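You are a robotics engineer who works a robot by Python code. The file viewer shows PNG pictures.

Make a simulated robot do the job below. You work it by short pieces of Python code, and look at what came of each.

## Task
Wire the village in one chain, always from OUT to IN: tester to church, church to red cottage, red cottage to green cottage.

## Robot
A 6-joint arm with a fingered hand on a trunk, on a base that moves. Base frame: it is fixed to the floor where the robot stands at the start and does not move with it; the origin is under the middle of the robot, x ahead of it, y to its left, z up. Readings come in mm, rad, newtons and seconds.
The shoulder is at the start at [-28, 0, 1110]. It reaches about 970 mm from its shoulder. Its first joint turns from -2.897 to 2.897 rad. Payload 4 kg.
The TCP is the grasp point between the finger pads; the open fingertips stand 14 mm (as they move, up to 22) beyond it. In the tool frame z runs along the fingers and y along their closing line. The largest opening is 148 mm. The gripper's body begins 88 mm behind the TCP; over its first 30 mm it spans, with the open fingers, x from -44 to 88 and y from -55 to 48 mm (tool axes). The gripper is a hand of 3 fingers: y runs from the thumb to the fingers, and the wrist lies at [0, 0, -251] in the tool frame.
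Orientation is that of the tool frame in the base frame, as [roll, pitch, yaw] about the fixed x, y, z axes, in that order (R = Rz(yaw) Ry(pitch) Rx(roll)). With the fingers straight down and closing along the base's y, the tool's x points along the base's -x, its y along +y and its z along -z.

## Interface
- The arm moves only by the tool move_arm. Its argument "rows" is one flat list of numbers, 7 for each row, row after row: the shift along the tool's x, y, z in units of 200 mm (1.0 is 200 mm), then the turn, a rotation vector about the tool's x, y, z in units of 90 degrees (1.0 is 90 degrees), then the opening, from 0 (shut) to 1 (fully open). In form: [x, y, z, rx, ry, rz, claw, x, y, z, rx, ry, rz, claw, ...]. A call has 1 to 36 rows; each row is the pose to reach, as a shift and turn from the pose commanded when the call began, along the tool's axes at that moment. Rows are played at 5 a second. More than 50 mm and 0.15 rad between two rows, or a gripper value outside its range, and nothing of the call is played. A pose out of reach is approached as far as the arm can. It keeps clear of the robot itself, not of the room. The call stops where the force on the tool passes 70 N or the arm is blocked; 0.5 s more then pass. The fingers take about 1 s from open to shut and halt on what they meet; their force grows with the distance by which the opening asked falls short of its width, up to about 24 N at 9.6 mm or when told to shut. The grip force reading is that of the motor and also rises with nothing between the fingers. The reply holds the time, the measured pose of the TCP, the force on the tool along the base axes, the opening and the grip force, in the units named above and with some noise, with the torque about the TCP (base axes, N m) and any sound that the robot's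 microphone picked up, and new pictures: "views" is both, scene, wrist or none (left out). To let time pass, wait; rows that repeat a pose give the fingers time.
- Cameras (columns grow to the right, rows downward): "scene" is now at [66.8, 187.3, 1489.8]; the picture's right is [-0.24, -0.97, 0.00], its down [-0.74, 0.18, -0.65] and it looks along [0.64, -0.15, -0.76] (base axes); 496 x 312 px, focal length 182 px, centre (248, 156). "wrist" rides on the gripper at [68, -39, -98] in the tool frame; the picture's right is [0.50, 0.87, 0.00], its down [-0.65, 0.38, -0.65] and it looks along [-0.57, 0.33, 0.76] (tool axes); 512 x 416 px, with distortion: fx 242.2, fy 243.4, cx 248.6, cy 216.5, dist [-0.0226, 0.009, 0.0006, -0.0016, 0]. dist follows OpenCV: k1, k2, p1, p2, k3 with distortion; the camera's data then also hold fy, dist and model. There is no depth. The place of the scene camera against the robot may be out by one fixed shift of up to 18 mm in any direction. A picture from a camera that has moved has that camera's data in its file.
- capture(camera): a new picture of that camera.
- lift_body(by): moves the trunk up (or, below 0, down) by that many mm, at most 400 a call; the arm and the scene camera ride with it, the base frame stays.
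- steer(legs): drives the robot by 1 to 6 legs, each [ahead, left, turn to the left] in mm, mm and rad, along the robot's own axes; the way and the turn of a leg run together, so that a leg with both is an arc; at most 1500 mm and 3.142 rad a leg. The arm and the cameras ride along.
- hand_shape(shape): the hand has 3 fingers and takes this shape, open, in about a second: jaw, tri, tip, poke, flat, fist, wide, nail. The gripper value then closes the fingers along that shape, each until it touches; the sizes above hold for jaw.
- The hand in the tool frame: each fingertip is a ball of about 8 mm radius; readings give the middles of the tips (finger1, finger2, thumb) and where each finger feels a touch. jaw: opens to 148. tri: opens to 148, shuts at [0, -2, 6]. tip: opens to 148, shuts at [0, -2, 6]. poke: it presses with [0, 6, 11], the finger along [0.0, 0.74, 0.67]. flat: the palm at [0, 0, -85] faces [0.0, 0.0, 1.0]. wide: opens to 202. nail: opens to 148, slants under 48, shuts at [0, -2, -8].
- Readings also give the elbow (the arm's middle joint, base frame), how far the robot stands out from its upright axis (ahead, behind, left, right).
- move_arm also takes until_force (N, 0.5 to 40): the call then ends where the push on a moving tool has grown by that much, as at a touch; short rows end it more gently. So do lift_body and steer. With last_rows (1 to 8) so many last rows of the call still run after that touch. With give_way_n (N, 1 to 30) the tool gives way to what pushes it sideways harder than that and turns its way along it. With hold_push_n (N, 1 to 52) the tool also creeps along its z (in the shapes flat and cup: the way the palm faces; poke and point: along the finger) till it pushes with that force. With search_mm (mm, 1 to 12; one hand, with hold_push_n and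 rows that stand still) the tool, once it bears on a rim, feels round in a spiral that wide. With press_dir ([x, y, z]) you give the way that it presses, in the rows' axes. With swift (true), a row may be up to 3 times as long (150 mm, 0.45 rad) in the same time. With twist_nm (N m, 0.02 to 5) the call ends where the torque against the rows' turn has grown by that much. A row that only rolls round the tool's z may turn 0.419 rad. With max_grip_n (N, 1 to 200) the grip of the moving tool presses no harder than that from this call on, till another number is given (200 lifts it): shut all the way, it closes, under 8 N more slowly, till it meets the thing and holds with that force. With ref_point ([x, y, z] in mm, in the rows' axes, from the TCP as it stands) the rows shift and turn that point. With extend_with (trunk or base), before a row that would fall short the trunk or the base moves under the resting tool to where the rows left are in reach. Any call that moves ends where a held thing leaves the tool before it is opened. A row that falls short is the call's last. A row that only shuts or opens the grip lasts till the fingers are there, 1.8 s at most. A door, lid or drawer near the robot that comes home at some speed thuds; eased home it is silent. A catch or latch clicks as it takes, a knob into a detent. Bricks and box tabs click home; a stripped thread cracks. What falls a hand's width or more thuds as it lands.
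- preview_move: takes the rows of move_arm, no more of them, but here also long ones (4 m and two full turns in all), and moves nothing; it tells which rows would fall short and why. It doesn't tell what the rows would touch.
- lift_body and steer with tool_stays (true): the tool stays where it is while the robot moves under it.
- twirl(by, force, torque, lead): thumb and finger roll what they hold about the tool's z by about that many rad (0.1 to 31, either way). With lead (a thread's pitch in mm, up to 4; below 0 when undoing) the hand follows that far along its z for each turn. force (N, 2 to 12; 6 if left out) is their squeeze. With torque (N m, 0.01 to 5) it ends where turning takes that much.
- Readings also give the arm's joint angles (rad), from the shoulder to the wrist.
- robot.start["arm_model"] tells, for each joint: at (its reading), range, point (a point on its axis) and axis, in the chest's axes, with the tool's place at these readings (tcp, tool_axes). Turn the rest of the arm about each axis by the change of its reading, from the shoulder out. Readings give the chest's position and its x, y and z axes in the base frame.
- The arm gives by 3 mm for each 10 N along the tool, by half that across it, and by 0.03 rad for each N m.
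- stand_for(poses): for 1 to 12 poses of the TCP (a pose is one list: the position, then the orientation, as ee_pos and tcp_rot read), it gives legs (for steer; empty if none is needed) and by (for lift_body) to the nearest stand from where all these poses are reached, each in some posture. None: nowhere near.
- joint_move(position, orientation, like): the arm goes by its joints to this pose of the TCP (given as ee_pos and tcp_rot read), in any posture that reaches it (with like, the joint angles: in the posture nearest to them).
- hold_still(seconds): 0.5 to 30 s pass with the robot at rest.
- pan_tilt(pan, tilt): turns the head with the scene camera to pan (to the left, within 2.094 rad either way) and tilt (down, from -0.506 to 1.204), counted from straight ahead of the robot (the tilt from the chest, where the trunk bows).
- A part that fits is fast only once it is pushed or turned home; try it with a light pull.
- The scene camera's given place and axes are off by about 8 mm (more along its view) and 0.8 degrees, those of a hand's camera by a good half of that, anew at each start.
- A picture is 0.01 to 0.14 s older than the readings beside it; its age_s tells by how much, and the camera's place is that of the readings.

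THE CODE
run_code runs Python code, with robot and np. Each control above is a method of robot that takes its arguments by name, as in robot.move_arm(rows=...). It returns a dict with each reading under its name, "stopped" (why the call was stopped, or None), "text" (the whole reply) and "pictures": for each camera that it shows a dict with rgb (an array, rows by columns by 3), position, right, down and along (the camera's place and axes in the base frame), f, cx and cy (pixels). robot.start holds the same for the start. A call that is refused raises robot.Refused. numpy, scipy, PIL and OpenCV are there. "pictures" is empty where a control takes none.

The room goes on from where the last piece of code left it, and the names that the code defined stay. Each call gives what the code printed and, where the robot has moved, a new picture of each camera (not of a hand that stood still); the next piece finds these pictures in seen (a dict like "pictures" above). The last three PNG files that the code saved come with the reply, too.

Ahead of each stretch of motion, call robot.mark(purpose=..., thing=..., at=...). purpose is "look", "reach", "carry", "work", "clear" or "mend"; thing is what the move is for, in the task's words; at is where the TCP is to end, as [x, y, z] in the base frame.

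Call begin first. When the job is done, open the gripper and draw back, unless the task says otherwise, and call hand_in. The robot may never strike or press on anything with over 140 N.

Request:
begin()

```text
The code runs in /workdir/runs/start0.
t: 0.0
ee_pos: [327.6, -251.3, 1130.8]
tcp_rot: [-3.142, 0.002, 3.141]
force: [1.1, 0.5, 0.6]
ft_torque: [0.01, 0.0, 0.01]
gripper_width: 148.0
grasp_force: 0.0
shape: jaw
fingertips: [[71.5, 40.5, 6.7], [-71.4, 41.0, 6.2], [-0.5, -82.5, 5.6]]
joint angles: [0.677, 0.049, 0.0, 1.778, 0.099, 1.199, -2.279]
elbow: [70.4, -35.4, 1472.7]
trunk travel left (down, up): [-261.0, 56.0]
robot x, y, heading: [0.5, -1.7, 0.002]
stands out: [410.0, 287.0, 350.0, 342.0]
chest position: [-58.7, -0.3, 1113.6]
chest axes: [[0.9893, 0.0, -0.146], [0.0, 1.0, 0.0], [0.146, 0.0, 0.9893]]
head pan, tilt: [-0.237, 0.859]
at 0 s; pictures: scene, wrist
```

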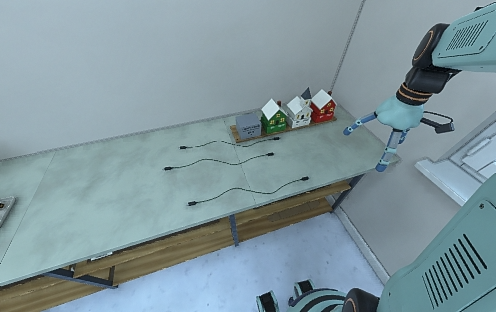

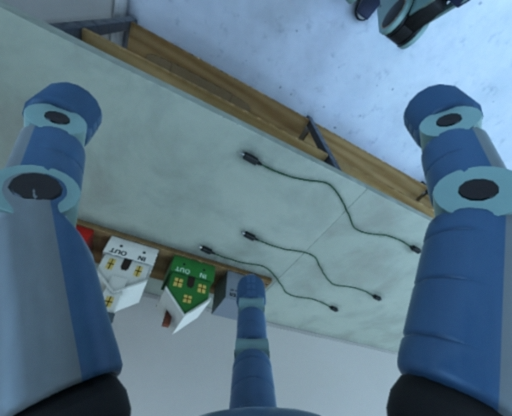

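```python
import numpy as np, cv2, json
from PIL import Image
np.set_printoptions(precision=3, suppress=True, linewidth=160)
s=robot.start
for k,v in s.items():
    if k=='pictures':
        for c,p in v.items():
            print(c,{kk:(vv if kk!='rgb' else vv.shape) for kk,vv in p.items()})
    else: print(k,':',v)
def save(img,name,box=None,sc=3):
    im=Image.fromarray(img)
    if box: im=im.crop(box)
    im=im.resize((int(im.width*sc),int(im.height*sc)),Image.BICUBIC)
    im.save(name)
save(s['pictures']['scene']['rgb'],'a.png',(150,70,370,230),6)
save(s['pictures']['wrist']['rgb'],'b.png',(60,130,440,350),3.5)
```

```text
stopped : None
text : t: 0.0
ee_pos: [327.6, -251.3, 1130.8]
tcp_rot: [-3.142, 0.002, 3.141]
force: [1.1, 0.5, 0.6]
ft_torque: [0.01, 0.0, 0.01]
gripper_width: 148.0
grasp_force: 0.0
shape: jaw
fingertips: [[71.5, 40.5, 6.7], [-71.4, 41.0, 6.2], [-0.5, -82.5, 5.6]]
joint angles: [0.677, 0.049, 0.0, 1.778, 0.099, 1.199, -2.279]
elbow: [70.4, -35.4, 1472.7]
trunk travel left (down, up): [-261.0, 56.0]
robot x, y, heading: [0.5, -1.7, 0.002]
stands out: [410.0, 287.0, 350.0, 342.0]
chest position: [-58.7, -0.3, 1113.6]
chest axes: [[0.9893, 0.0, -0.146], [0.0, 1.0, 0.0], [0.146, 0.0, 0.9893]]
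head pan, tilt: [-0.237, 0.859]
t : 0.0
ee_pos : [327.6, -251.3, 1130.8]
tcp_rot : [-3.142, 0.002, 3.141]
force : [1.1, 0.5, 0.6]
ft_torque : [0.01, 0.0, 0.01]
gripper_width : 148.0
grasp_force : 0.0
shape : jaw
fingertips : [[71.5, 40.5, 6.7], [-71.4, 41.0, 6.2], [-0.5, -82.5, 5.6]]
joint angles : [0.677, 0.049, 0.0, 1.778, 0.099, 1.199, -2.279]
elbow : [70.4, -35.4, 1472.7]
trunk travel left (down, up) : [-261.0, 56.0]
robot x, y, heading : [0.5, -1.7, 0.002]
stands out : [410.0, 287.0, 350.0, 342.0]
chest position : [-58.7, -0.3, 1113.6]
chest axes : [[0.9893, 0.0, -0.146], [0.0, 1.0, 0.0], [0.146, 0.0, 0.9893]]
head pan, tilt : [-0.237, 0.859]
scene {'position': array([  66.8,  187.3, 1489.8]), 'right': array([-0.236, -0.972,  0.   ]), 'down': array([-0.735,  0.178, -0.654]), 'along': array([ 0.635, -0.154, -0.756]), 'f': 182.5, 'cx': 248.0, 'cy': 156.0, 'age_s': 0.016, 'rgb': (312, 496, 3)}
wrist {'position': array([ 258.5, -290.6, 1228.1]), 'right': array([-0.5  ,  0.866,  0.   ]), 'down': array([0.655, 0.379, 0.654]), 'along': array([ 0.566,  0.327, -0.757]), 'f': 242.2, 'cx': 248.6, 'cy': 216.5, 'fy': 243.4, 'dist': array([-0.023,  0.009,  0.001, -0.002,  0.   ]), 'model': 'radial', 'age_s': 0.019, 'rgb': (416, 512, 3)}
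arm_model : {'at': [0.67736, 0.04957, 0.0, 1.77919, 0.09879, 1.19956, -2.27888], 'range': [[-2.86234, 2.86234], [-1.46608, 2.05949], [0.0, 0.0], [0.03491, 2.56563], [-2.86234, 2.86234], [-2.00713, 2.00713], [-3.00197, 3.00197]], 'point': [[30.0, 0.0, -167.5], [30.0, 0.0, 0.0], [34.3, -3.5, 112.2], [74.0, -35.4, 372.1], [164.9, -108.5, 380.6], [342.0, -250.9, 320.7], [352.3, -250.9, 251.4]], 'axis': [[0.0, 0.0, -1.0], [0.6267, 0.7793, 0.0], [0.0, 0.0, 0.0], [0.6267, 0.7793, 0.0], [0.7535, -0.606, -0.2551], [0.6432, 0.7597, 0.0953], [0.1466, 0.0, -0.9892]], 'slides': [False, False, False, False, False, False, False], 'tcp': [378.7, -250.9, 72.7], 'tool_axes': [[-0.9892, -0.0002, -0.1466], [-0.0002, 1.0, -0.0001], [0.1466, 0.0, -0.9892]]}
at 0 s; pictures: a.png, b.png
```

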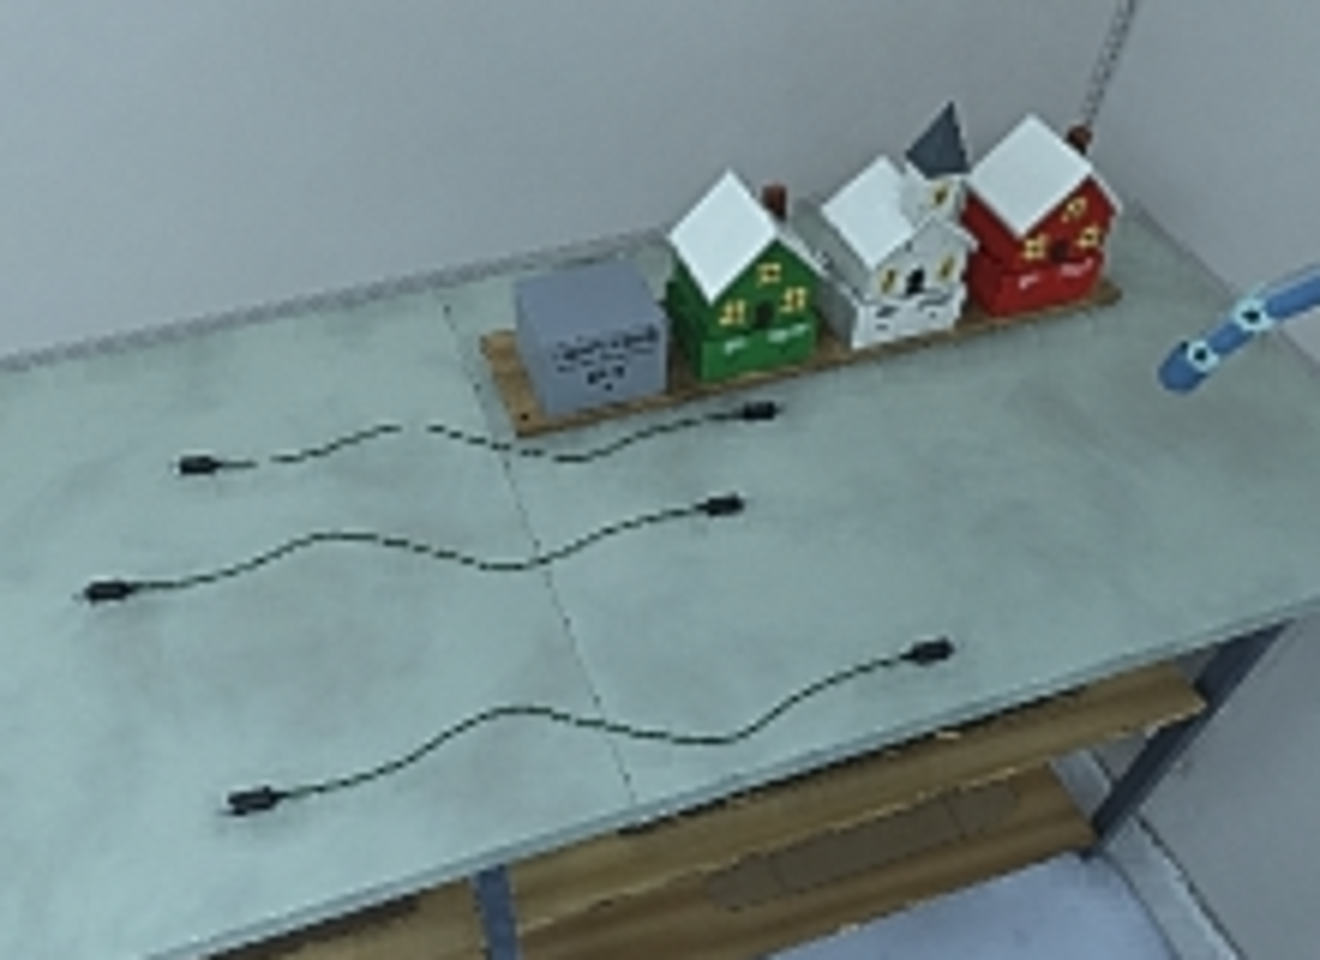

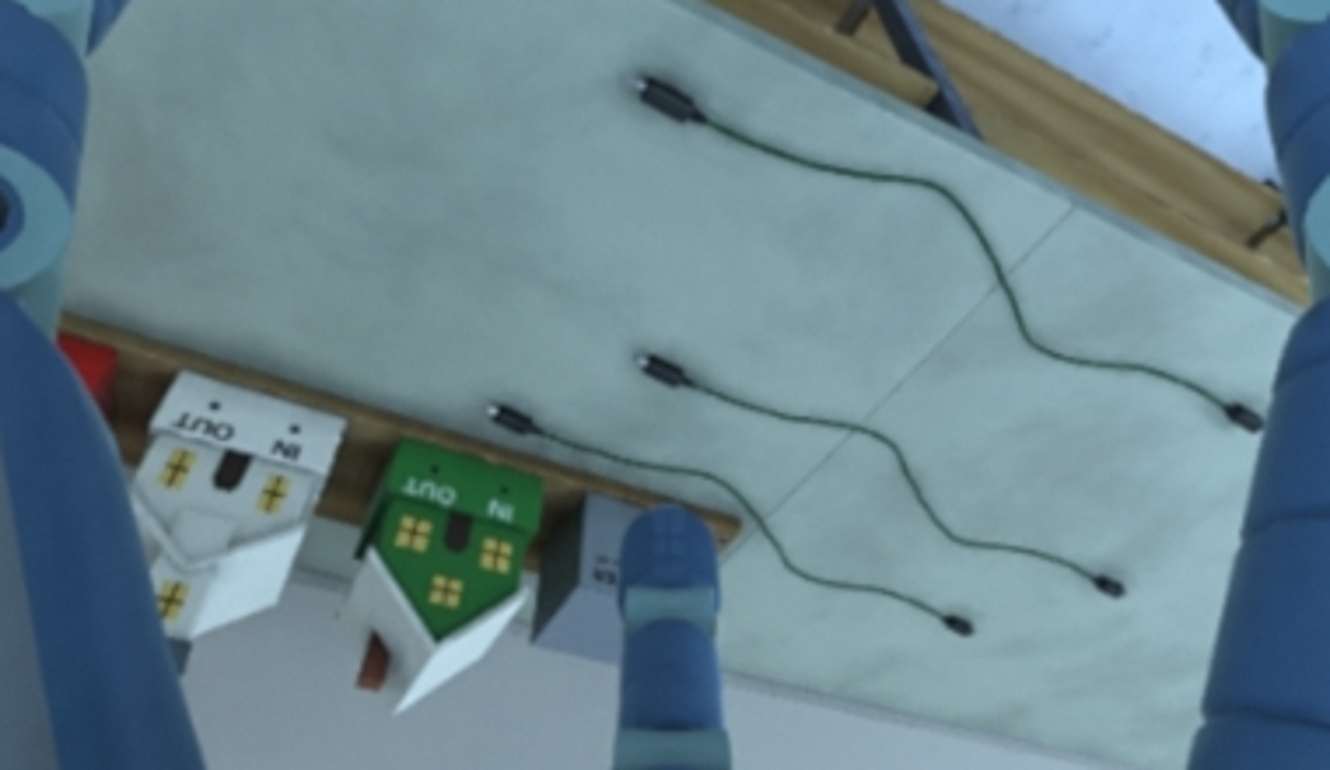

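```python
from scipy.spatial.transform import Rotation as Rot
def ray(p,u,v):
    if 'dist' in p and p['dist'] is not None:
        K=np.array([[p['f'],0,p['cx']],[0,p.get('fy',p['f']),p['cy']],[0,0,1]])
        x,y=cv2.undistortPoints(np.array([[[u,v]]],float),K,np.array(p['dist'],float))[0,0]
    else:
        x,y=(u-p['cx'])/p['f'],(v-p['cy'])/p['f']
    d=np.array(p['right'])*x+np.array(p['down'])*y+np.array(p['along'])
    return np.array(p['position'],float),d/np.linalg.norm(d)
def proj(p,X):
    X=np.atleast_2d(np.array(X,float))-np.array(p['position'])
    c=np.stack([X@np.array(p['right']),X@np.array(p['down']),X@np.array(p['along'])],1)
    if 'dist' in p and p['dist'] is not None:
        K=np.array([[p['f'],0,p['cx']],[0,p.get('fy',p['f']),p['cy']],[0,0,1]])
        return cv2.projectPoints(c,np.zeros(3),np.zeros(3),K,np.array(p['dist'],float))[0][:,0]
    return np.stack([c[:,0]/c[:,2]*p['f']+p['cx'],c[:,1]/c[:,2]*p['f']+p['cy']],1)
def tri(*rs):
    A=np.zeros((3,3));b=np.zeros(3)
    for o,d in rs:
        M=np.eye(3)-np.outer(d,d);A+=M;b+=M@o
    X=np.linalg.solve(A,b)
    return X,[round(float(np.linalg.norm(np.cross(X-o,d))),1) for o,d in rs]
def onz(p,u,v,z):
    o,d=ray(p,u,v);return o+d*(z-o[2])/d[2]
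S0=s['pictures']['scene'];W0=s['pictures']['wrist']
def sa(x,y): return (150+x/6-0.5,70+y/6-0.5)
def wb(x,y): return (60+x/3.5-0.5,130+y/3.5-0.5)
pairs={'near R':((930,651),(667,101)),'near L':((253,800),(1243,416)),'mid R':((722,505),(663,370)),'mid L':((108,591),(1109,584)),'far R':((757,411),(513,419)),'far L':((197,465),(958,624)),
'seam front':((632,803),(1073,206)),'plank FL':((520,434),(741,524)),'green BL':((703,381),(541,478)),'green BR':((812,358),(401,440)),'church BL':((855,349),(346,420)),'church BR':((953,327),(182,372)),'church IN':((882,326),(294,429)),'church OUT':((930,315),(214,405)),'green gable':((775,236),(436,642))}
for k,(a,b) in pairs.items():
    print(k,*tri(ray(S0,*sa(*a)),ray(W0,*wb(*b))))
```

```text
near R [ 457.132 -174.102  792.65 ] [4.6, 4.6]
near L [452.338 329.579 803.249] [0.3, 0.3]
mid R [643.2   -67.899 788.602] [1.3, 1.3]
mid L [667.343 435.488 797.606] [1.7, 1.7]
far R [ 755.209 -139.428  780.751] [0.3, 0.3]
far L [797.499 367.063 793.523] [2.4, 2.4]
seam front [389.862  78.67  794.813] [3.8, 3.8]
plank FL [766.872  83.529 792.818] [0.7, 0.7]
green BL [790.946 -96.502 796.965] [0.3, 0.3]
green BR [ 802.68  -210.344  794.58 ] [2.1, 2.1]
church BL [ 802.832 -254.571  795.064] [0.8, 0.8]
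church BR [ 830.437 -375.785  778.682] [2.1, 2.1]
church IN [ 817.138 -286.505  806.612] [1.3, 1.3]
church OUT [ 830.107 -345.143  799.041] [1.3, 1.3]
green gable [ 798.292 -151.084  945.968] [2.5, 2.5]
at 0 s; pictures: none, as the robot has not moved
```

```python
def ortho(p,z,xr,yr,res=1.0):
    xs=np.arange(xr[1],xr[0],-res);ys=np.arange(yr[1],yr[0],-res)
    X,Y=np.meshgrid(xs,ys,indexing='ij')
    P=np.stack([X.ravel(),Y.ravel(),np.full(X.size,z)],1)
    uv=projfast(p,P).reshape(X.shape+(2,)).astype(np.float32)
    return cv2.remap(p['rgb'],uv[...,0],uv[...,1],cv2.INTER_CUBIC)
def projfast(p,X):
    X=np.atleast_2d(np.array(X,float))-np.array(p['position'])
    z=X@np.array(p['along']); zz=np.where(z>1,z,np.nan)
    x=X@np.array(p['right'])/zz;y=X@np.array(p['down'])/zz
    if 'dist' in p and p['dist'] is not None:
        k1,k2,p1,p2,k3=p['dist'];r2=x*x+y*y;g=1+k1*r2+k2*r2*r2+k3*r2**3
        x,y=x*g+2*p1*x*y+p2*(r2+2*x*x),y*g+p1*(r2+2*y*y)+2*p2*x*y
    return np.nan_to_num(np.stack([x*p['f']+p['cx'],y*p.get('fy',p['f'])+p['cy']],1),nan=-1000)
def grid(im,xr,yr,res,step=100):
    im=im.copy()
    for x in range(int(np.ceil(xr[0]/step)*step),int(xr[1]),step):
        r=int((xr[1]-x)/res);cv2.line(im,(0,r),(im.shape[1],r),(255,255,0),1);cv2.putText(im,str(x),(2,r-2),0,0.4,(255,0,0),1)
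    for y in range(int(np.ceil(yr[0]/step)*step),int(yr[1]),step):
        c=int((yr[1]-y)/res);cv2.line(im,(c,0),(c,im.shape[0]),(255,255,0),1);cv2.putText(im,str(y),(c+2,12),0,0.4,(255,0,0),1)
    return im
xr=(250,1050);yr=(-750,650)
Image.fromarray(grid(ortho(S0,790,xr,yr),xr,yr,1)).save('a.png')
Image.fromarray(grid(ortho(W0,790,xr,yr),xr,yr,1)).save('b.png')
save(S0['rgb'],'c.png',None,3)
```

```text
at 0 s; pictures: a.png, b.png, c.png
```

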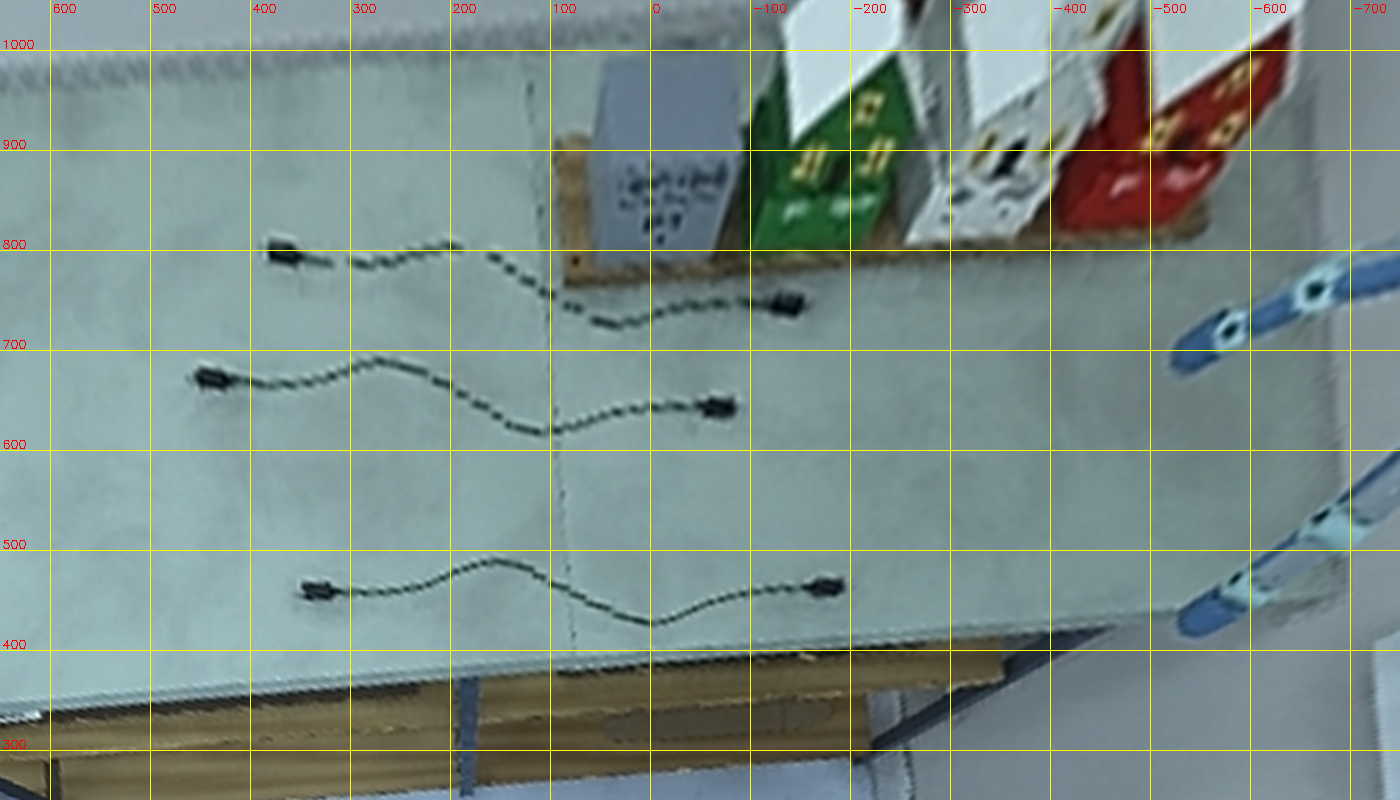

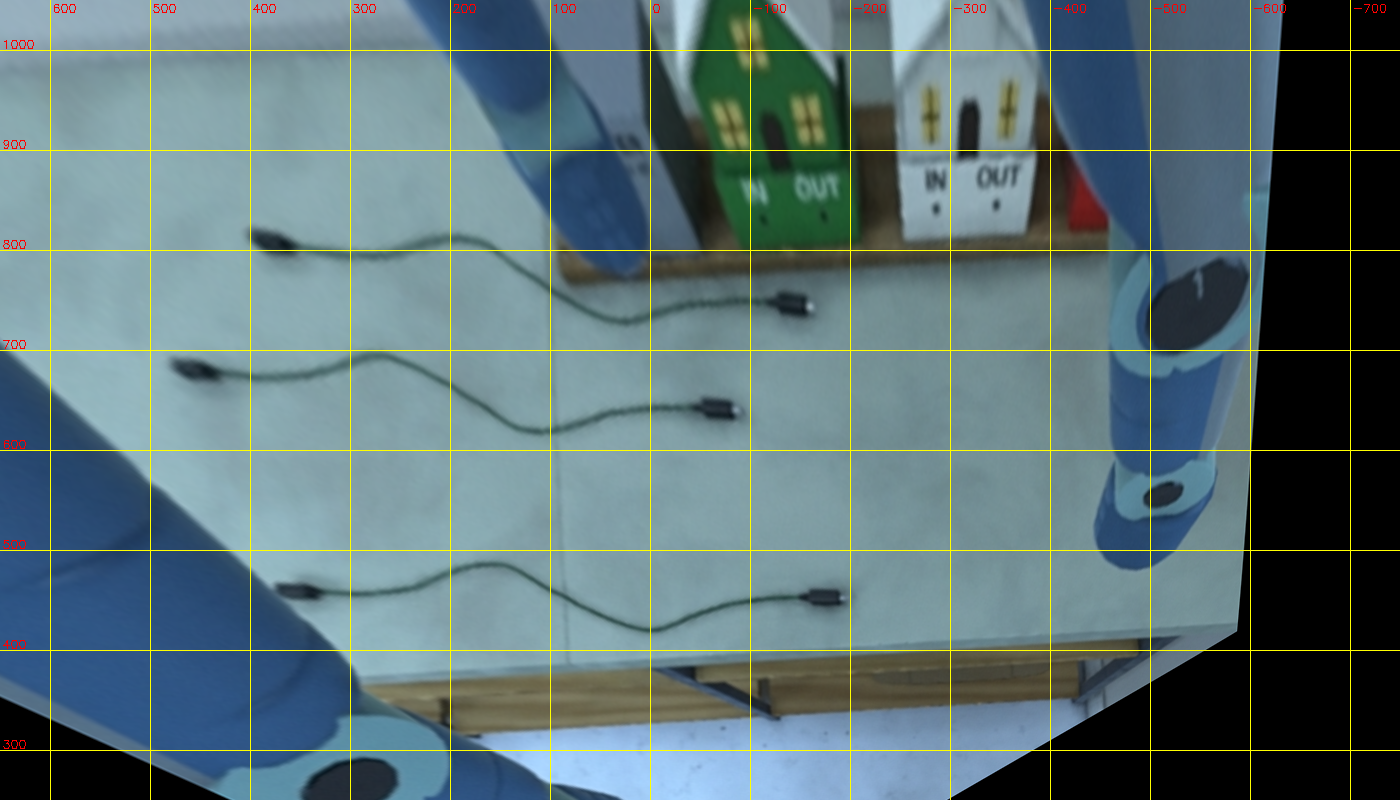

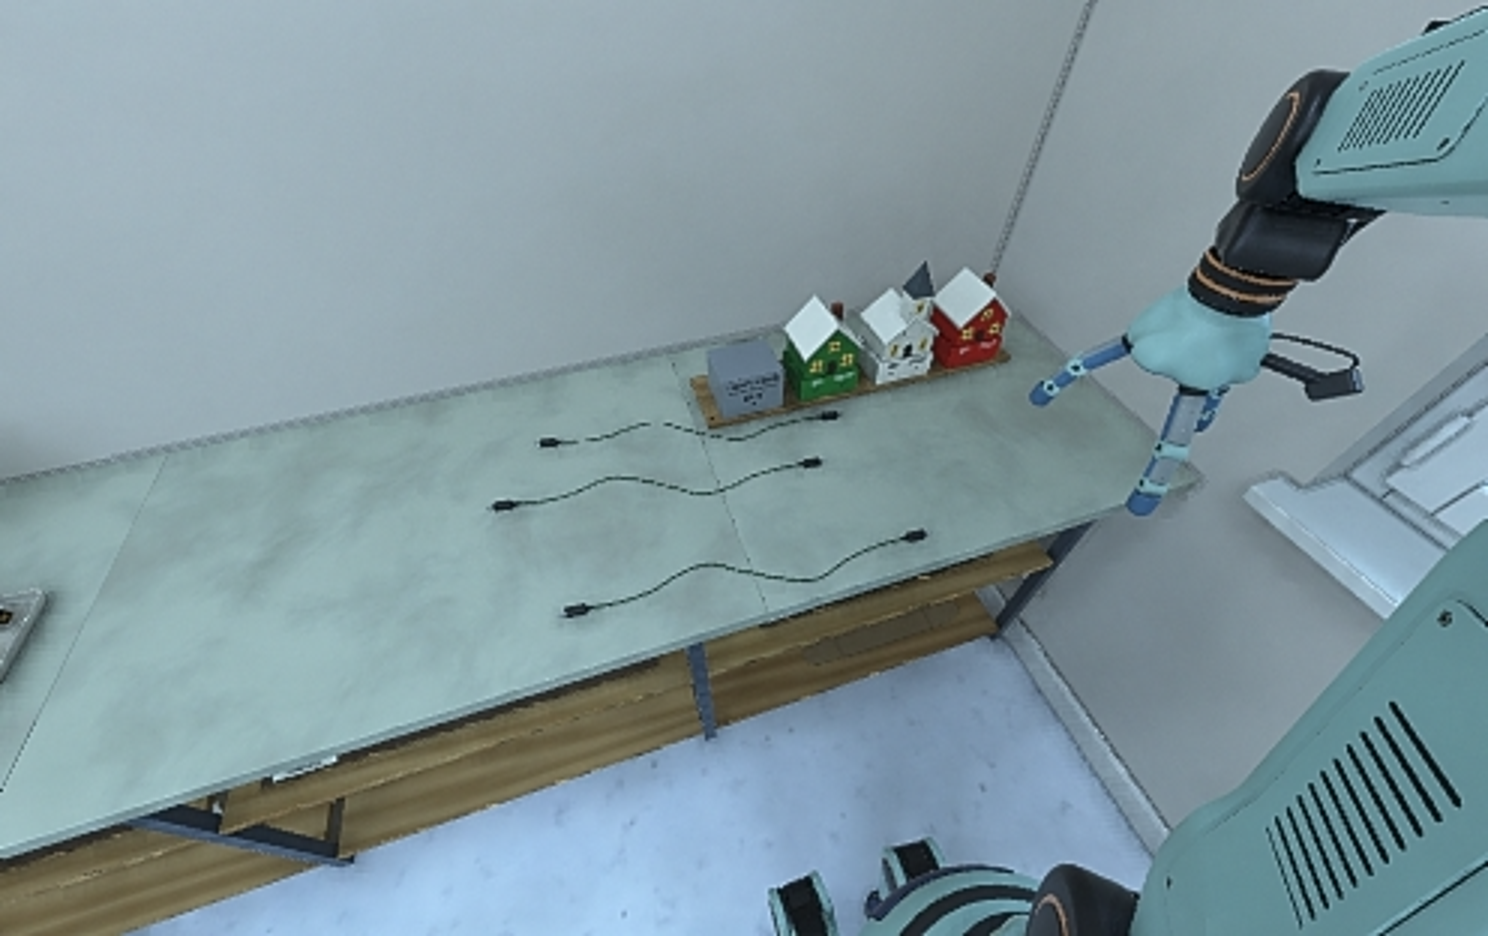

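```python
def cap(cam,n=1):
    ps=[]
    for i in range(n):
        r=robot.capture(camera=cam)
        p=r['pictures'][cam] if 'pictures' in r else r
        ps.append(p)
    p=dict(ps[-1]); p['rgbf']=np.mean([q['rgb'].astype(float) for q in ps],0); p['rgb']=p['rgbf'].round().astype(np.uint8)
    for k in ['position','right','down','along']: p[k]=np.mean([np.array(q[k],float) for q in ps],0)
    p['reading']={k:v for k,v in r.items() if k!='pictures'}
    return p
S1=cap('scene',8);W1=cap('wrist',8)
print(S1['reading'].keys(), S1['reading'].get('t'))
print(W1['position'],W1['right'],W1['down'],W1['along'])
np.set_printoptions(precision=5);print(W1['right'],W0['right']);np.set_printoptions(precision=3)
for z in (0,100,200):
    print(z,[onz(S1,u/3,v/3,z).round() for u,v in [(810,875),(925,840),(940,860),(870,900),(770,890)]])
print('leg foot',onz(S1,712/3,738/3,0),onz(S1,1000/3,637/3,0),'wall foot',onz(S1,1140/3,850/3,0))
def sc3(x,y): return (x/3-0.5,y/3-0.5)
save(W1['rgb'],'a.png',(225,140,285,180),16)
save(W1['rgb'],'b.png',(70,210,270,350),6)
save(S1['rgb'],'c.png',(220,80,350,150),10)
```

```text
dict_keys(['stopped', 'text', 'taken']) None
[ 258.5 -290.6 1228.1] [-0.5    0.866  0.   ] [0.655 0.379 0.654] [ 0.566  0.327 -0.757]
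[-0.5003  0.8659  0.0001] [-0.5003  0.8659  0.0001]
0 [array([139.,  21.,   0.]), array([ 139., -252.,    0.]), array([  97., -268.,    0.]), array([ 68., -90.,   0.]), array([135., 113.,   0.])]
100 [array([135.,  32., 100.]), array([ 134., -223.,  100.]), array([  95., -238.,  100.]), array([ 68., -72., 100.]), array([130., 118., 100.])]
200 [array([130.,  43., 200.]), array([ 129., -193.,  200.]), array([  93., -207.,  200.]), array([ 68., -53., 200.]), array([126., 123., 200.])]
leg foot [462.654 174.3     0.   ] [ 530.665 -673.174    0.   ] wall foot [   7.999 -712.778    0.   ]
at 0 s; pictures: a.png, b.png, c.png
```

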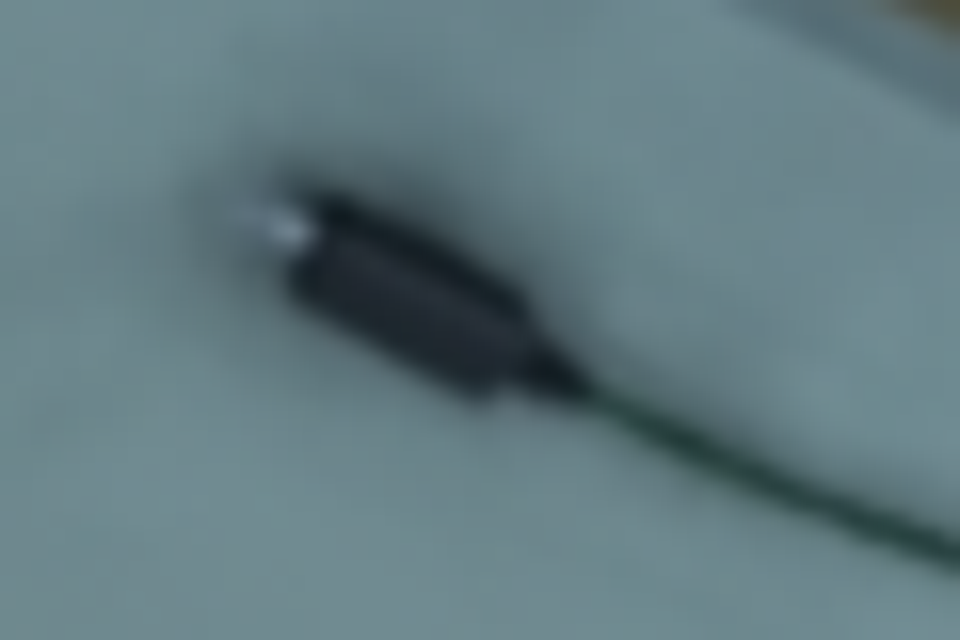

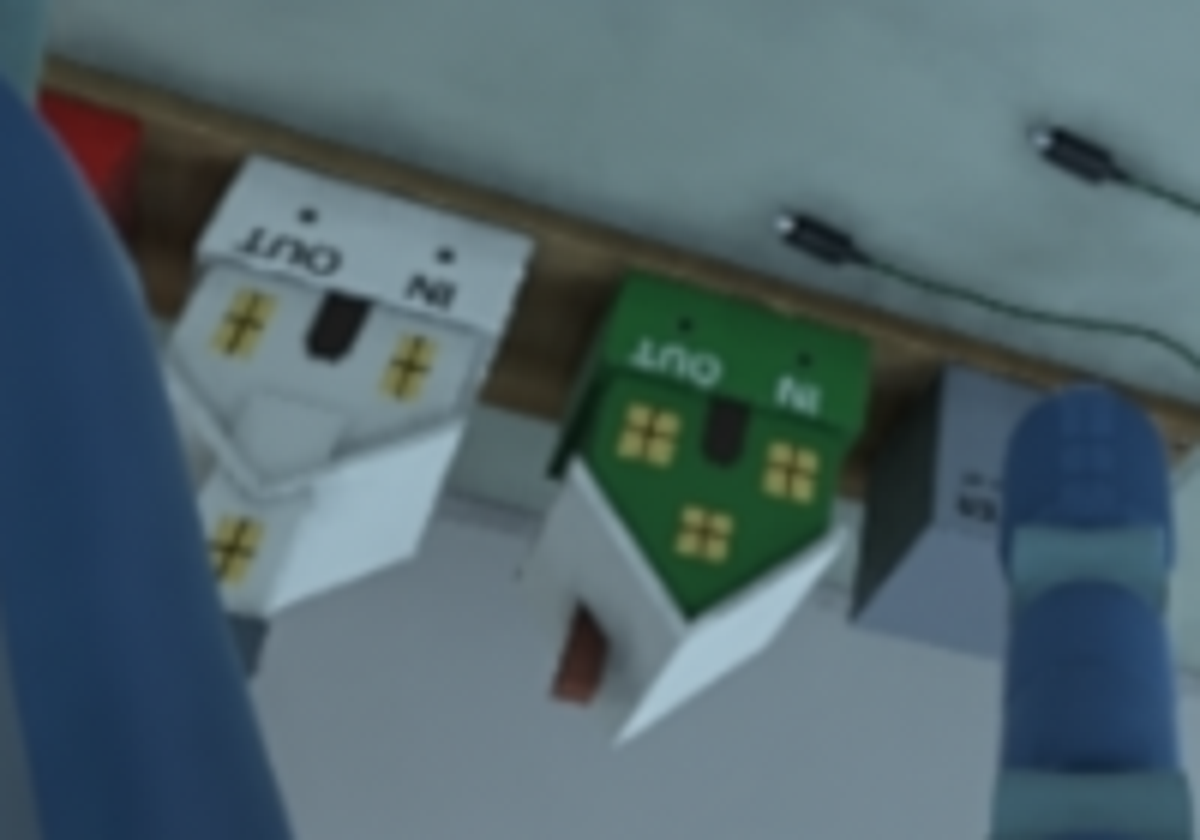

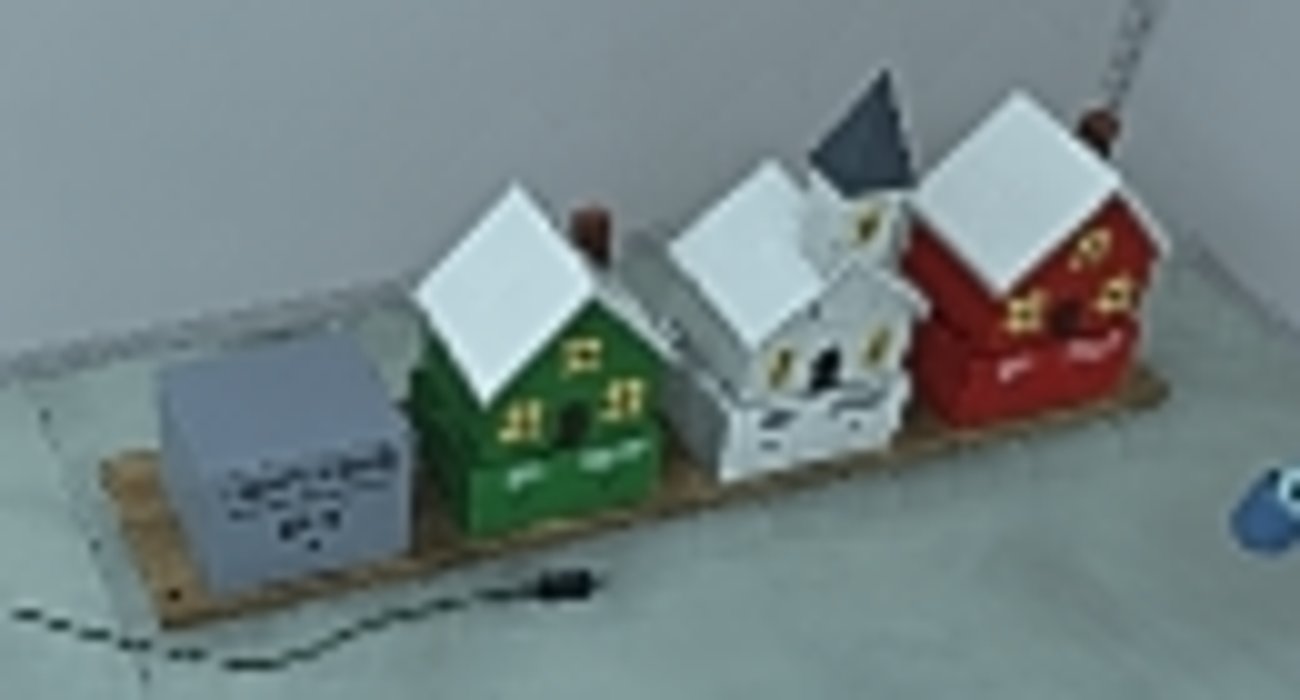

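```python
from scipy.optimize import least_squares
AM=s['arm_model']
def Rrpy(r): return Rot.from_euler('xyz',r).as_matrix()
def rpy(R): return Rot.from_matrix(R).as_euler('xyz')
def fk_chest(q):
    p=np.array(AM['tcp'],float);R=np.array(AM['tool_axes'],float).T
    pts=[np.array(x,float) for x in AM['point']]
    for i in range(6,-1,-1):
        ax=np.array(AM['axis'][i],float)
        if np.linalg.norm(ax)<.5: continue
        M=Rot.from_rotvec(ax/np.linalg.norm(ax)*(q[i]-AM['at'][i])).as_matrix();o=np.array(AM['point'][i],float)
        p=o+M@(p-o);R=M@R
        for j in range(i+1,7): pts[j]=o+M@(pts[j]-o)
    return p,R,pts
def fk(q,chest):
    c,C=chest;p,R,pts=fk_chest(q);return c+C@p,C@R,[c+C@x for x in pts]
def chest_of(r): return np.array(r['chest position'],float),np.array(r['chest axes'],float).T
print(fk(s['joint angles'],chest_of(s))[:2])
RG=np.array(AM['range']);IDX=[0,1,3,4,5,6]
def ik(p,R,chest,q0,lim=True):
    def full(x):
        q=np.zeros(7);q[IDX]=x;return q
    def f(x):
        pp,RR,_=fk(full(x),chest);return np.r_[pp-p,200*Rot.from_matrix(RR@R.T).as_rotvec()]
    b=(RG[IDX,0],RG[IDX,1]) if lim else (np.r_[RG[IDX[:3],0],-9,-9,-9],np.r_[RG[IDX[:3],1],9,9,9])
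    o=least_squares(f,np.clip(np.array(q0)[IDX],b[0]+1e-3,b[1]-1e-3),bounds=b)
    return full(o.x),float(np.linalg.norm(o.fun))
Z=np.array([0,0,1.])
def hd(h): h=np.radians(h);return np.array([np.cos(h),np.sin(h),0])
def Rhand(head,th,top='thumb',roll=0):
    a=hd(head);t=np.radians(th)
    z=a*np.sin(t)-Z*np.cos(t);y=-a*np.cos(t)-Z*np.sin(t);x=np.cross(y,z)
    R=np.stack([x,y,z],1)
    k={'thumb':0,'f1':-120,'f2':120}[top]
    R=R@Rot.from_euler('z',k,degrees=True).as_matrix()
    return Rot.from_rotvec(a*np.radians(roll)).as_matrix()@R
for top,d in (('thumb',[0,-1,0]),('f1',[.866,.5,0]),('f2',[-.866,.5,0])):
    R=Rhand(0,50,top);print(top,R@np.array(d),'cam',R@np.array([68,-39,-98]))
T={'farL':([797,362,798],85),'tester':([765,-8,818],4),'farR':([748,-132,798],-80),'chIN':([790,-286,818],4),'midL':([670,432,798],87),'chOUT':([795,-345,818],4),'midR':([643,-62,798],-93),'redIN':([802,-445,818],4),'nearR':([457,-168,798],-90),'redOUT':([806,-505,818],4),'nearL':([458,330,798],90),'grIN':([778,-122,818],4)}
for top in ('thumb','f1'):
    poses=[list(map(float,p))+list(map(float,rpy(Rhand(h,50,top)))) for p,h in T.values()]
    try: print(top,robot.stand_for(poses=poses)['text'])
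    except Exception as e: print(e)
```

```text
(array([ 327.133, -251.325, 1130.864]), array([[-1.   , -0.001,  0.003],
       [-0.001,  1.   , -0.001],
       [-0.003, -0.001, -1.   ]]))
thumb [0.643 0.    0.766] cam [-50.004 -68.     92.869]
f1 [ 0.643 -0.     0.766] cam [-49.753  67.775  93.167]
f2 [0.643 0.    0.766] cam [-125.46     0.225    2.943]
thumb legs: [[150.0, 0.0, 0.0], [0.0, 0.0, 1.047]]
by: -100.0
f1 legs: [[150.0, 0.0, 0.0], [0.0, 0.0, 1.047]]
by: -100.0
at 0 s; pictures: scene, wrist
```

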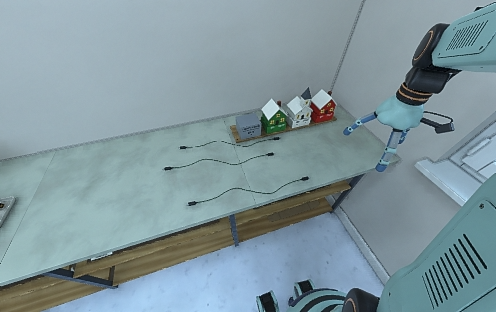

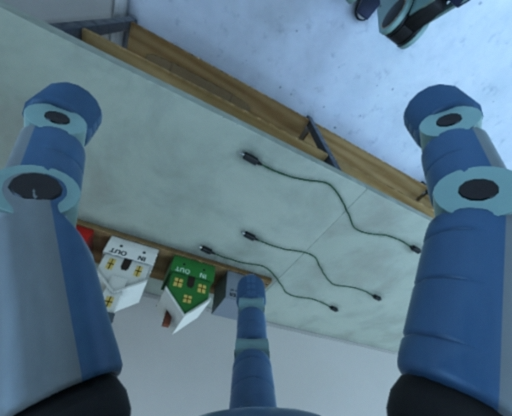

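```python
c0,C0=chest_of(s)
def chest_at(dx,dy,dz=0,pitch=0.146,fwd=0,yaw=0):
    Y=Rot.from_euler('z',yaw).as_matrix()
    return Y@(c0+np.array([fwd,0,dz]))+np.array([dx,dy,0]),Y@Rot.from_euler('y',pitch).as_matrix()
def table(ch,top,th=50):
    for k,(p,h) in T.items():
        R=Rhand(h,th,top)
        q,e=ik(np.array(p,float),R,ch,[0,0.8,0,1.2,0,1.0,0 if top=='f1' else -2.5],lim=False)
        if q[5]<0: q[4]+=np.pi;q[5]*=-1;q[6]+=np.pi
        q[4]=(q[4]+np.pi)%(2*np.pi)-np.pi;q[6]=(q[6]+np.pi)%(2*np.pi)-np.pi
        _,_,pts=fk(q,ch)
        print(f'{k:7s}',q.round(2),round(e,1),'elbow',pts[3].round(),'wrist',pts[5].round())
for ch in (chest_at(200,-50),chest_at(200,-50,-100,0.3,40)):
  for top in ('f1','thumb'):
    print(top,ch[0]);table(ch,top)
```

```text
f1 [ 141.3  -50.3 1113.6]
farL    [-0.34  1.17  0.    1.02  1.18  0.8  -0.98] 0.0 elbow [ 523.   70. 1170.] wrist [780. 171. 959.]
tester  [-0.07  0.74  0.    2.1  -3.13  0.72 -2.11] 0.0 elbow [ 485.  -31. 1315.] wrist [573. -22. 979.]
farR    [-0.19  0.97  0.    1.52 -1.19  1.   -2.71] 0.0 elbow [ 518.   12. 1242.] wrist [715.  57. 959.]
chIN    [ 0.51  0.85  0.    1.78  2.25  0.64 -1.65] 0.0 elbow [ 467. -201. 1286.] wrist [ 598. -300.  979.]
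midL    [-0.52  1.01  0.    1.46  1.56  0.64 -1.34] 0.0 elbow [ 484.  117. 1233.] wrist [660. 240. 959.]
chOUT   [ 0.6   0.91  0.    1.64  2.04  0.63 -1.48] 0.0 elbow [ 460. -231. 1269.] wrist [ 603. -359.  979.]
midR    [-0.35  0.91  0.    1.69 -0.97  1.11 -2.49] 0.0 elbow [ 497.   58. 1262.] wrist [653. 130. 959.]
redIN   [ 0.73  1.04  0.    1.33  1.67  0.66 -1.16] 0.0 elbow [ 445. -279. 1227.] wrist [ 610. -458.  979.]
nearR   [-0.24  0.78  0.    2.4  -1.49  0.88 -1.85] 0.0 elbow [ 485.   18. 1306.] wrist [457.  24. 959.]
redOUT  [ 0.8   1.15  0.    1.07  1.45  0.71 -0.93] 0.0 elbow [ 435. -306. 1188.] wrist [ 614. -518.  979.]
nearL   [-0.55  0.8   0.    2.27  2.19  0.83 -2.2 ] 0.0 elbow [ 453.  104. 1305.] wrist [458. 138. 959.]
grIN    [ 0.2   0.76  0.    2.04  2.79  0.69 -1.97] 0.0 elbow [ 484. -106. 1310.] wrist [ 586. -136.  979.]
thumb [ 141.3  -50.3 1113.6]
farL    [-0.34  1.17  0.    1.02  1.18  0.8   1.12] 0.0 elbow [ 523.   70. 1170.] wrist [780. 171. 959.]
tester  [-0.07  0.74  0.    2.1  -3.13  0.72 -0.01] 0.0 elbow [ 485.  -31. 1315.] wrist [573. -21. 979.]
farR    [-0.19  0.97  0.    1.52 -1.19  1.   -0.62] 0.0 elbow [ 518.   12. 1242.] wrist [715.  57. 959.]
chIN    [0.51 0.85 0.   1.78 2.25 0.64 0.45] 0.0 elbow [ 467. -201. 1286.] wrist [ 598. -299.  979.]
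midL    [-0.52  1.01  0.    1.46  1.56  0.64  0.75] 0.0 elbow [ 484.  118. 1233.] wrist [660. 240. 959.]
chOUT   [0.6  0.91 0.   1.64 2.04 0.63 0.61] 0.0 elbow [ 460. -231. 1269.] wrist [ 603. -358.  979.]
midR    [-0.35  0.91  0.    1.69 -0.97  1.11 -0.39] 0.0 elbow [ 497.   58. 1262.] wrist [653. 130. 959.]
redIN   [0.73 1.04 0.   1.33 1.67 0.66 0.94] 0.0 elbow [ 445. -279. 1227.] wrist [ 610. -458.  979.]
nearR   [-0.24  0.78  0.    2.4  -1.49  0.88  0.24] 0.0 elbow [ 485.   18. 1306.] wrist [457.  24. 959.]
redOUT  [0.8  1.15 0.   1.07 1.45 0.71 1.17] 0.0 elbow [ 435. -306. 1188.] wrist [ 614. -518.  979.]
nearL   [-0.55  0.8   0.    2.27  2.19  0.83 -0.11] 0.0 elbow [ 453.  104. 1305.] wrist [458. 138. 959.]
grIN    [0.2  0.76 0.   2.04 2.79 0.69 0.12] 0.0 elbow [ 484. -106. 1310.] wrist [ 586. -135.  979.]
f1 [ 181.3  -50.3 1013.6]
farL    [-0.38  0.73  0.    1.33  1.14  0.74 -0.96] 0.0 elbow [ 532.   52. 1171.] wrist [780. 171. 959.]
tester  [-0.08  0.27  0.    2.3  -3.1   0.59 -2.14] 0.0 elbow [ 442.  -39. 1301.] wrist [573. -22. 979.]
farR    [-0.21  0.53  0.    1.76 -1.18  1.06 -2.75] 0.0 elbow [ 507.   -3. 1231.] wrist [715.  57. 959.]
chIN    [ 0.58  0.44  0.    1.97  2.06  0.67 -1.42] 0.0 elbow [ 460. -157. 1265.] wrist [ 598. -299.  979.]
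midL    [-0.58  0.6   0.    1.68  1.46  0.54 -1.25] 0.0 elbow [ 489.   83. 1218.] wrist [660. 240. 959.]
chOUT   [ 0.68  0.52  0.    1.83  1.89  0.71 -1.29] 0.0 elbow [ 463. -187. 1247.] wrist [ 603. -358.  979.]
midR    [-0.39  0.49  0.    1.9  -0.96  1.21 -2.51] 0.0 elbow [ 487.   29. 1247.] wrist [653. 130. 959.]
redIN   [ 0.81  0.68  0.    1.53  1.63  0.78 -1.06] 0.0 elbow [ 463. -241. 1207.] wrist [ 610. -458.  979.]
nearR   [-0.29  0.28  0.    2.57 -1.26  0.97 -2.11] 10.5 elbow [ 441.  -11. 1299.] wrist [473.  28. 955.]
redOUT  [ 0.87  0.79  0.    1.3   1.49  0.83 -0.91] 0.0 elbow [ 460. -275. 1174.] wrist [ 614. -518.  979.]
nearL   [-0.64  0.33  0.    2.46  2.2   0.66 -2.12] 0.0 elbow [ 432.   45. 1293.] wrist [458. 138. 959.]
grIN    [ 0.23  0.3   0.    2.23  2.66  0.6  -1.82] 0.0 elbow [ 448.  -83. 1294.] wrist [ 586. -135.  979.]
thumb [ 181.3  -50.3 1013.6]
farL    [-0.38  0.73  0.    1.33  1.14  0.74  1.13] 0.0 elbow [ 532.   52. 1171.] wrist [780. 171. 959.]
tester  [-0.08  0.27  0.    2.3  -3.1   0.59 -0.05] 0.0 elbow [ 442.  -39. 1301.] wrist [573. -21. 979.]
farR    [-0.21  0.53  0.    1.76 -1.18  1.06 -0.65] 0.0 elbow [ 507.   -3. 1231.] wrist [715.  57. 959.]
chIN    [0.58 0.44 0.   1.97 2.06 0.67 0.67] 0.0 elbow [ 460. -157. 1265.] wrist [ 598. -299.  979.]
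midL    [-0.58  0.6   0.    1.68  1.46  0.54  0.85] 0.0 elbow [ 489.   83. 1218.] wrist [660. 240. 959.]
chOUT   [0.68 0.52 0.   1.83 1.89 0.71 0.81] 0.0 elbow [ 463. -187. 1247.] wrist [ 603. -358.  979.]
midR    [-0.39  0.49  0.    1.9  -0.96  1.21 -0.41] 0.0 elbow [ 487.   29. 1247.] wrist [653. 130. 959.]
redIN   [0.81 0.68 0.   1.53 1.63 0.78 1.04] 0.0 elbow [ 463. -241. 1207.] wrist [ 610. -458.  979.]
nearR   [-0.29  0.28  0.    2.57 -1.26  0.97 -0.01] 10.4 elbow [ 441.  -11. 1299.] wrist [473.  28. 955.]
redOUT  [0.87 0.79 0.   1.3  1.49 0.83 1.19] 0.0 elbow [ 460. -275. 1174.] wrist [ 614. -518.  979.]
nearL   [-0.65  0.33  0.    2.46  2.2   0.66 -0.02] 0.0 elbow [ 432.   45. 1293.] wrist [458. 138. 959.]
grIN    [0.23 0.3  0.   2.23 2.66 0.6  0.27] 0.0 elbow [ 448.  -83. 1294.] wrist [ 586. -135.  979.]
at 0 s; pictures: none, as the robot has not moved
```

```python
save(W1['rgb'],'a.png',(300,0,512,110),6)
save(S1['rgb'],'b.png',(230,240,410,312),7)
# footprint check
for z in (0,300,500,600):
    print(z,[onz(W1,u,v,z).round() for u,v in [(403,47),(385,35),(365,20),(465,5)]])
print('shelf pts',tri(ray(S1,*sa(490,868)),ray(W1,*wb(975,135))))
```

```text
0 [array([ 34., 335.,   0.]), array([ 45., 236.,   0.]), array([ 53., 128.,   0.]), array([-174.,  428.,    0.])]
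300 [array([ 89., 182., 300.]), array([ 97., 107., 300.]), array([103.,  25., 300.]), array([-68., 253., 300.])]
500 [array([125.,  80., 500.]), array([132.,  22., 500.]), array([136., -43., 500.]), array([  2., 136., 500.])]
600 [array([144.,  29., 600.]), array([149., -21., 600.]), array([153., -77., 600.]), array([ 37.,  77., 600.])]
shelf pts (array([474.74 , 175.986, 517.859]), [16.9, 16.9])
at 0 s; pictures: a.png, b.png
```

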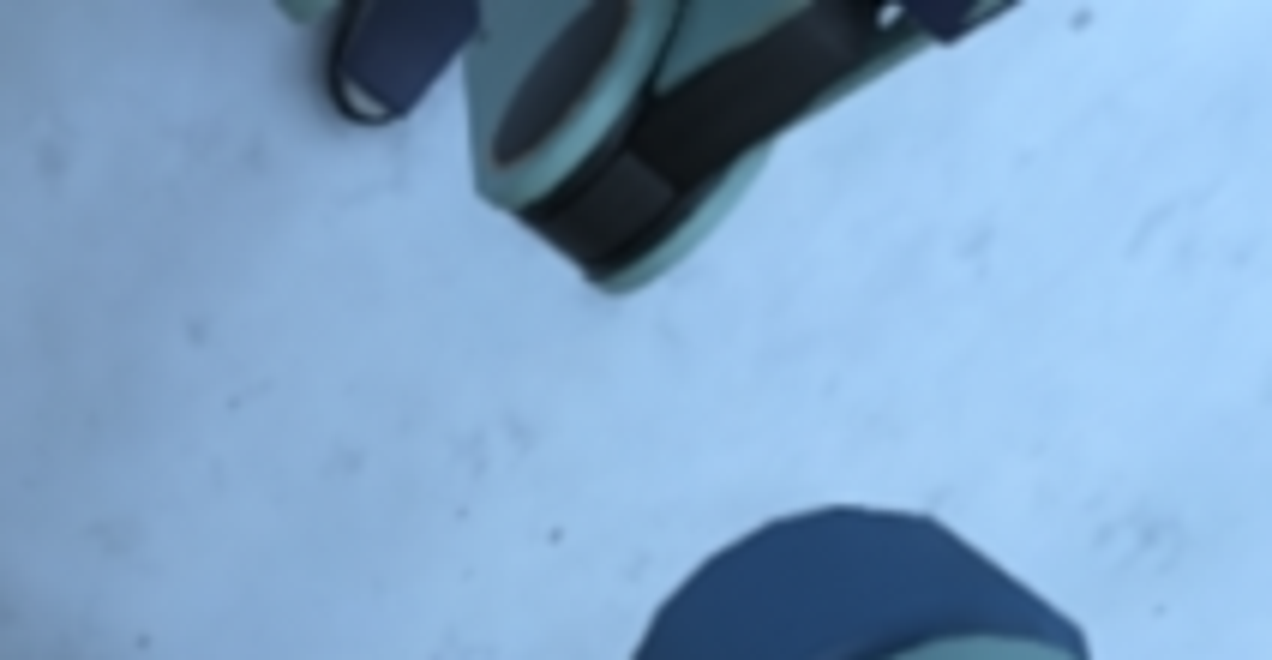

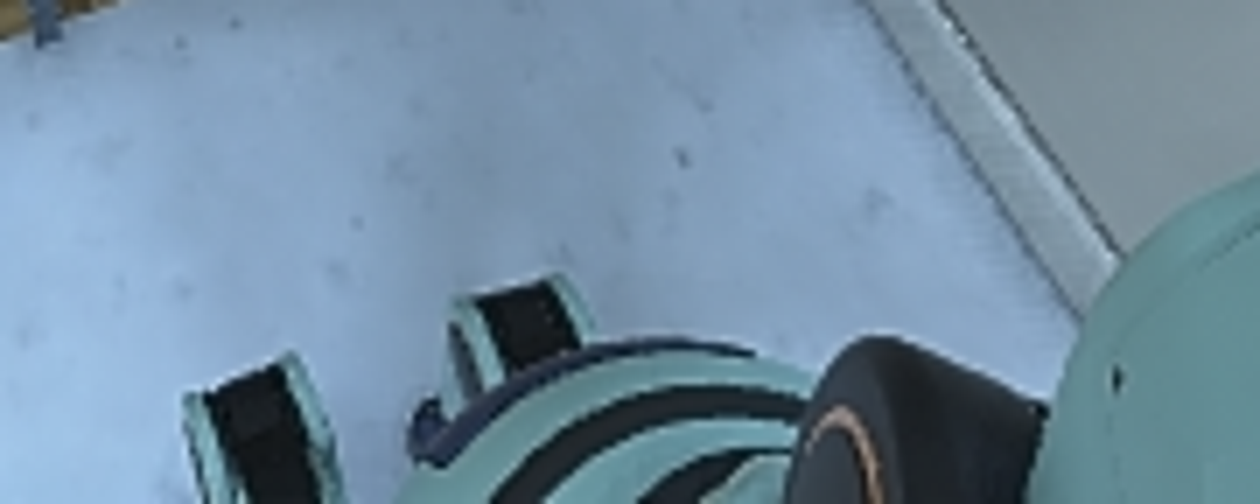

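```python
LOG=[]; PICS={'W1':W1}; SC={'S1':S1}
def show(r,keys=('t','stopped','ee_pos','tcp_rot','force','ft_torque','gripper_width','grasp_force','fingertips','joint angles')):
    global last
    last=r;LOG.append({k:v for k,v in r.items() if k!='pictures'})
    print(r['text'])
robot.mark(purpose='reach',thing='left plug of the far cable',at=[797,360,797])
r=robot.steer(legs=[[195,-40,0]]);show(r)
PICS['W2']=cap('wrist',6);SC['S2']=cap('scene',6)
```

```text
t: 1.9
ee_pos: [519.9, -289.3, 1130.7]
tcp_rot: [-3.142, 0.002, -3.14]
force: [0.4, -0.2, -0.7]
ft_torque: [0.02, 0.02, 0.02]
gripper_width: 148.0
grasp_force: 0.0
shape: jaw
fingertips: [[71.5, 40.5, 6.7], [-71.4, 41.0, 6.2], [-0.5, -82.5, 5.6]]
joint angles: [0.677, 0.049, 0.0, 1.778, 0.099, 1.199, -2.279]
elbow: [262.2, -77.1, 1470.0]
trunk travel left (down, up): [-261.0, 56.0]
robot x, y, heading: [194.2, -39.4, -0.0]
stands out: [411.0, 287.0, 350.0, 342.0]
chest position: [135.0, -39.9, 1113.9]
chest axes: [[0.9892, 0.0023, -0.1465], [-0.0024, 1.0, 0.0], [0.1465, 0.0003, 0.9892]]
head pan, tilt: [-0.237, 0.859]
at 2 s; pictures: scene, wrist
```

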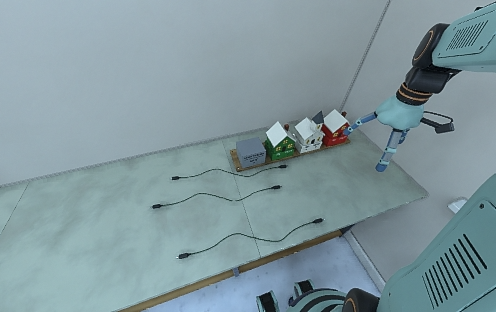

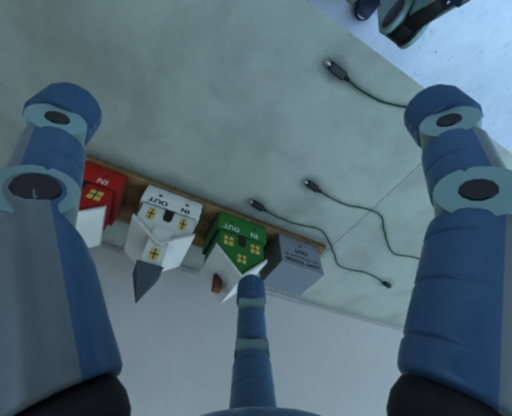

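```python
W2=PICS['W2'];S2=SC['S2']
def zoom(p,name,box,sc=8,marks=None,gain=1.0,step=10):
    img=p['rgbf'] if 'rgbf' in p else p['rgb'].astype(float)
    x0,y0,x1,y1=box
    M=np.array([[sc,0,-x0*sc],[0,sc,-y0*sc]],float)   # picture px (u,v) -> sc*(u-x0)
    im=cv2.warpAffine(np.clip(img*gain,0,255).astype(np.float32),M,(int((x1-x0)*sc),int((y1-y0)*sc)),flags=cv2.INTER_CUBIC)
    im=np.clip(im,0,255).astype(np.uint8).copy()
    if marks is not None:
        for u,v in marks: cv2.drawMarker(im,(int(round((u-x0)*sc)),int(round((v-y0)*sc))),(255,255,0),cv2.MARKER_CROSS,7,1)
    if name: Image.fromarray(im).save(name)
    return im
zoom(W2,'a.png',(75,150,215,260),9,gain=1.3)
zoom(W2,'b.png',(200,190,340,300),9,gain=1.3)
zoom(W2,'c.png',(310,45,370,95),16,gain=1.5)
```

```text
at 2 s; pictures: a.png, b.png, c.png
```

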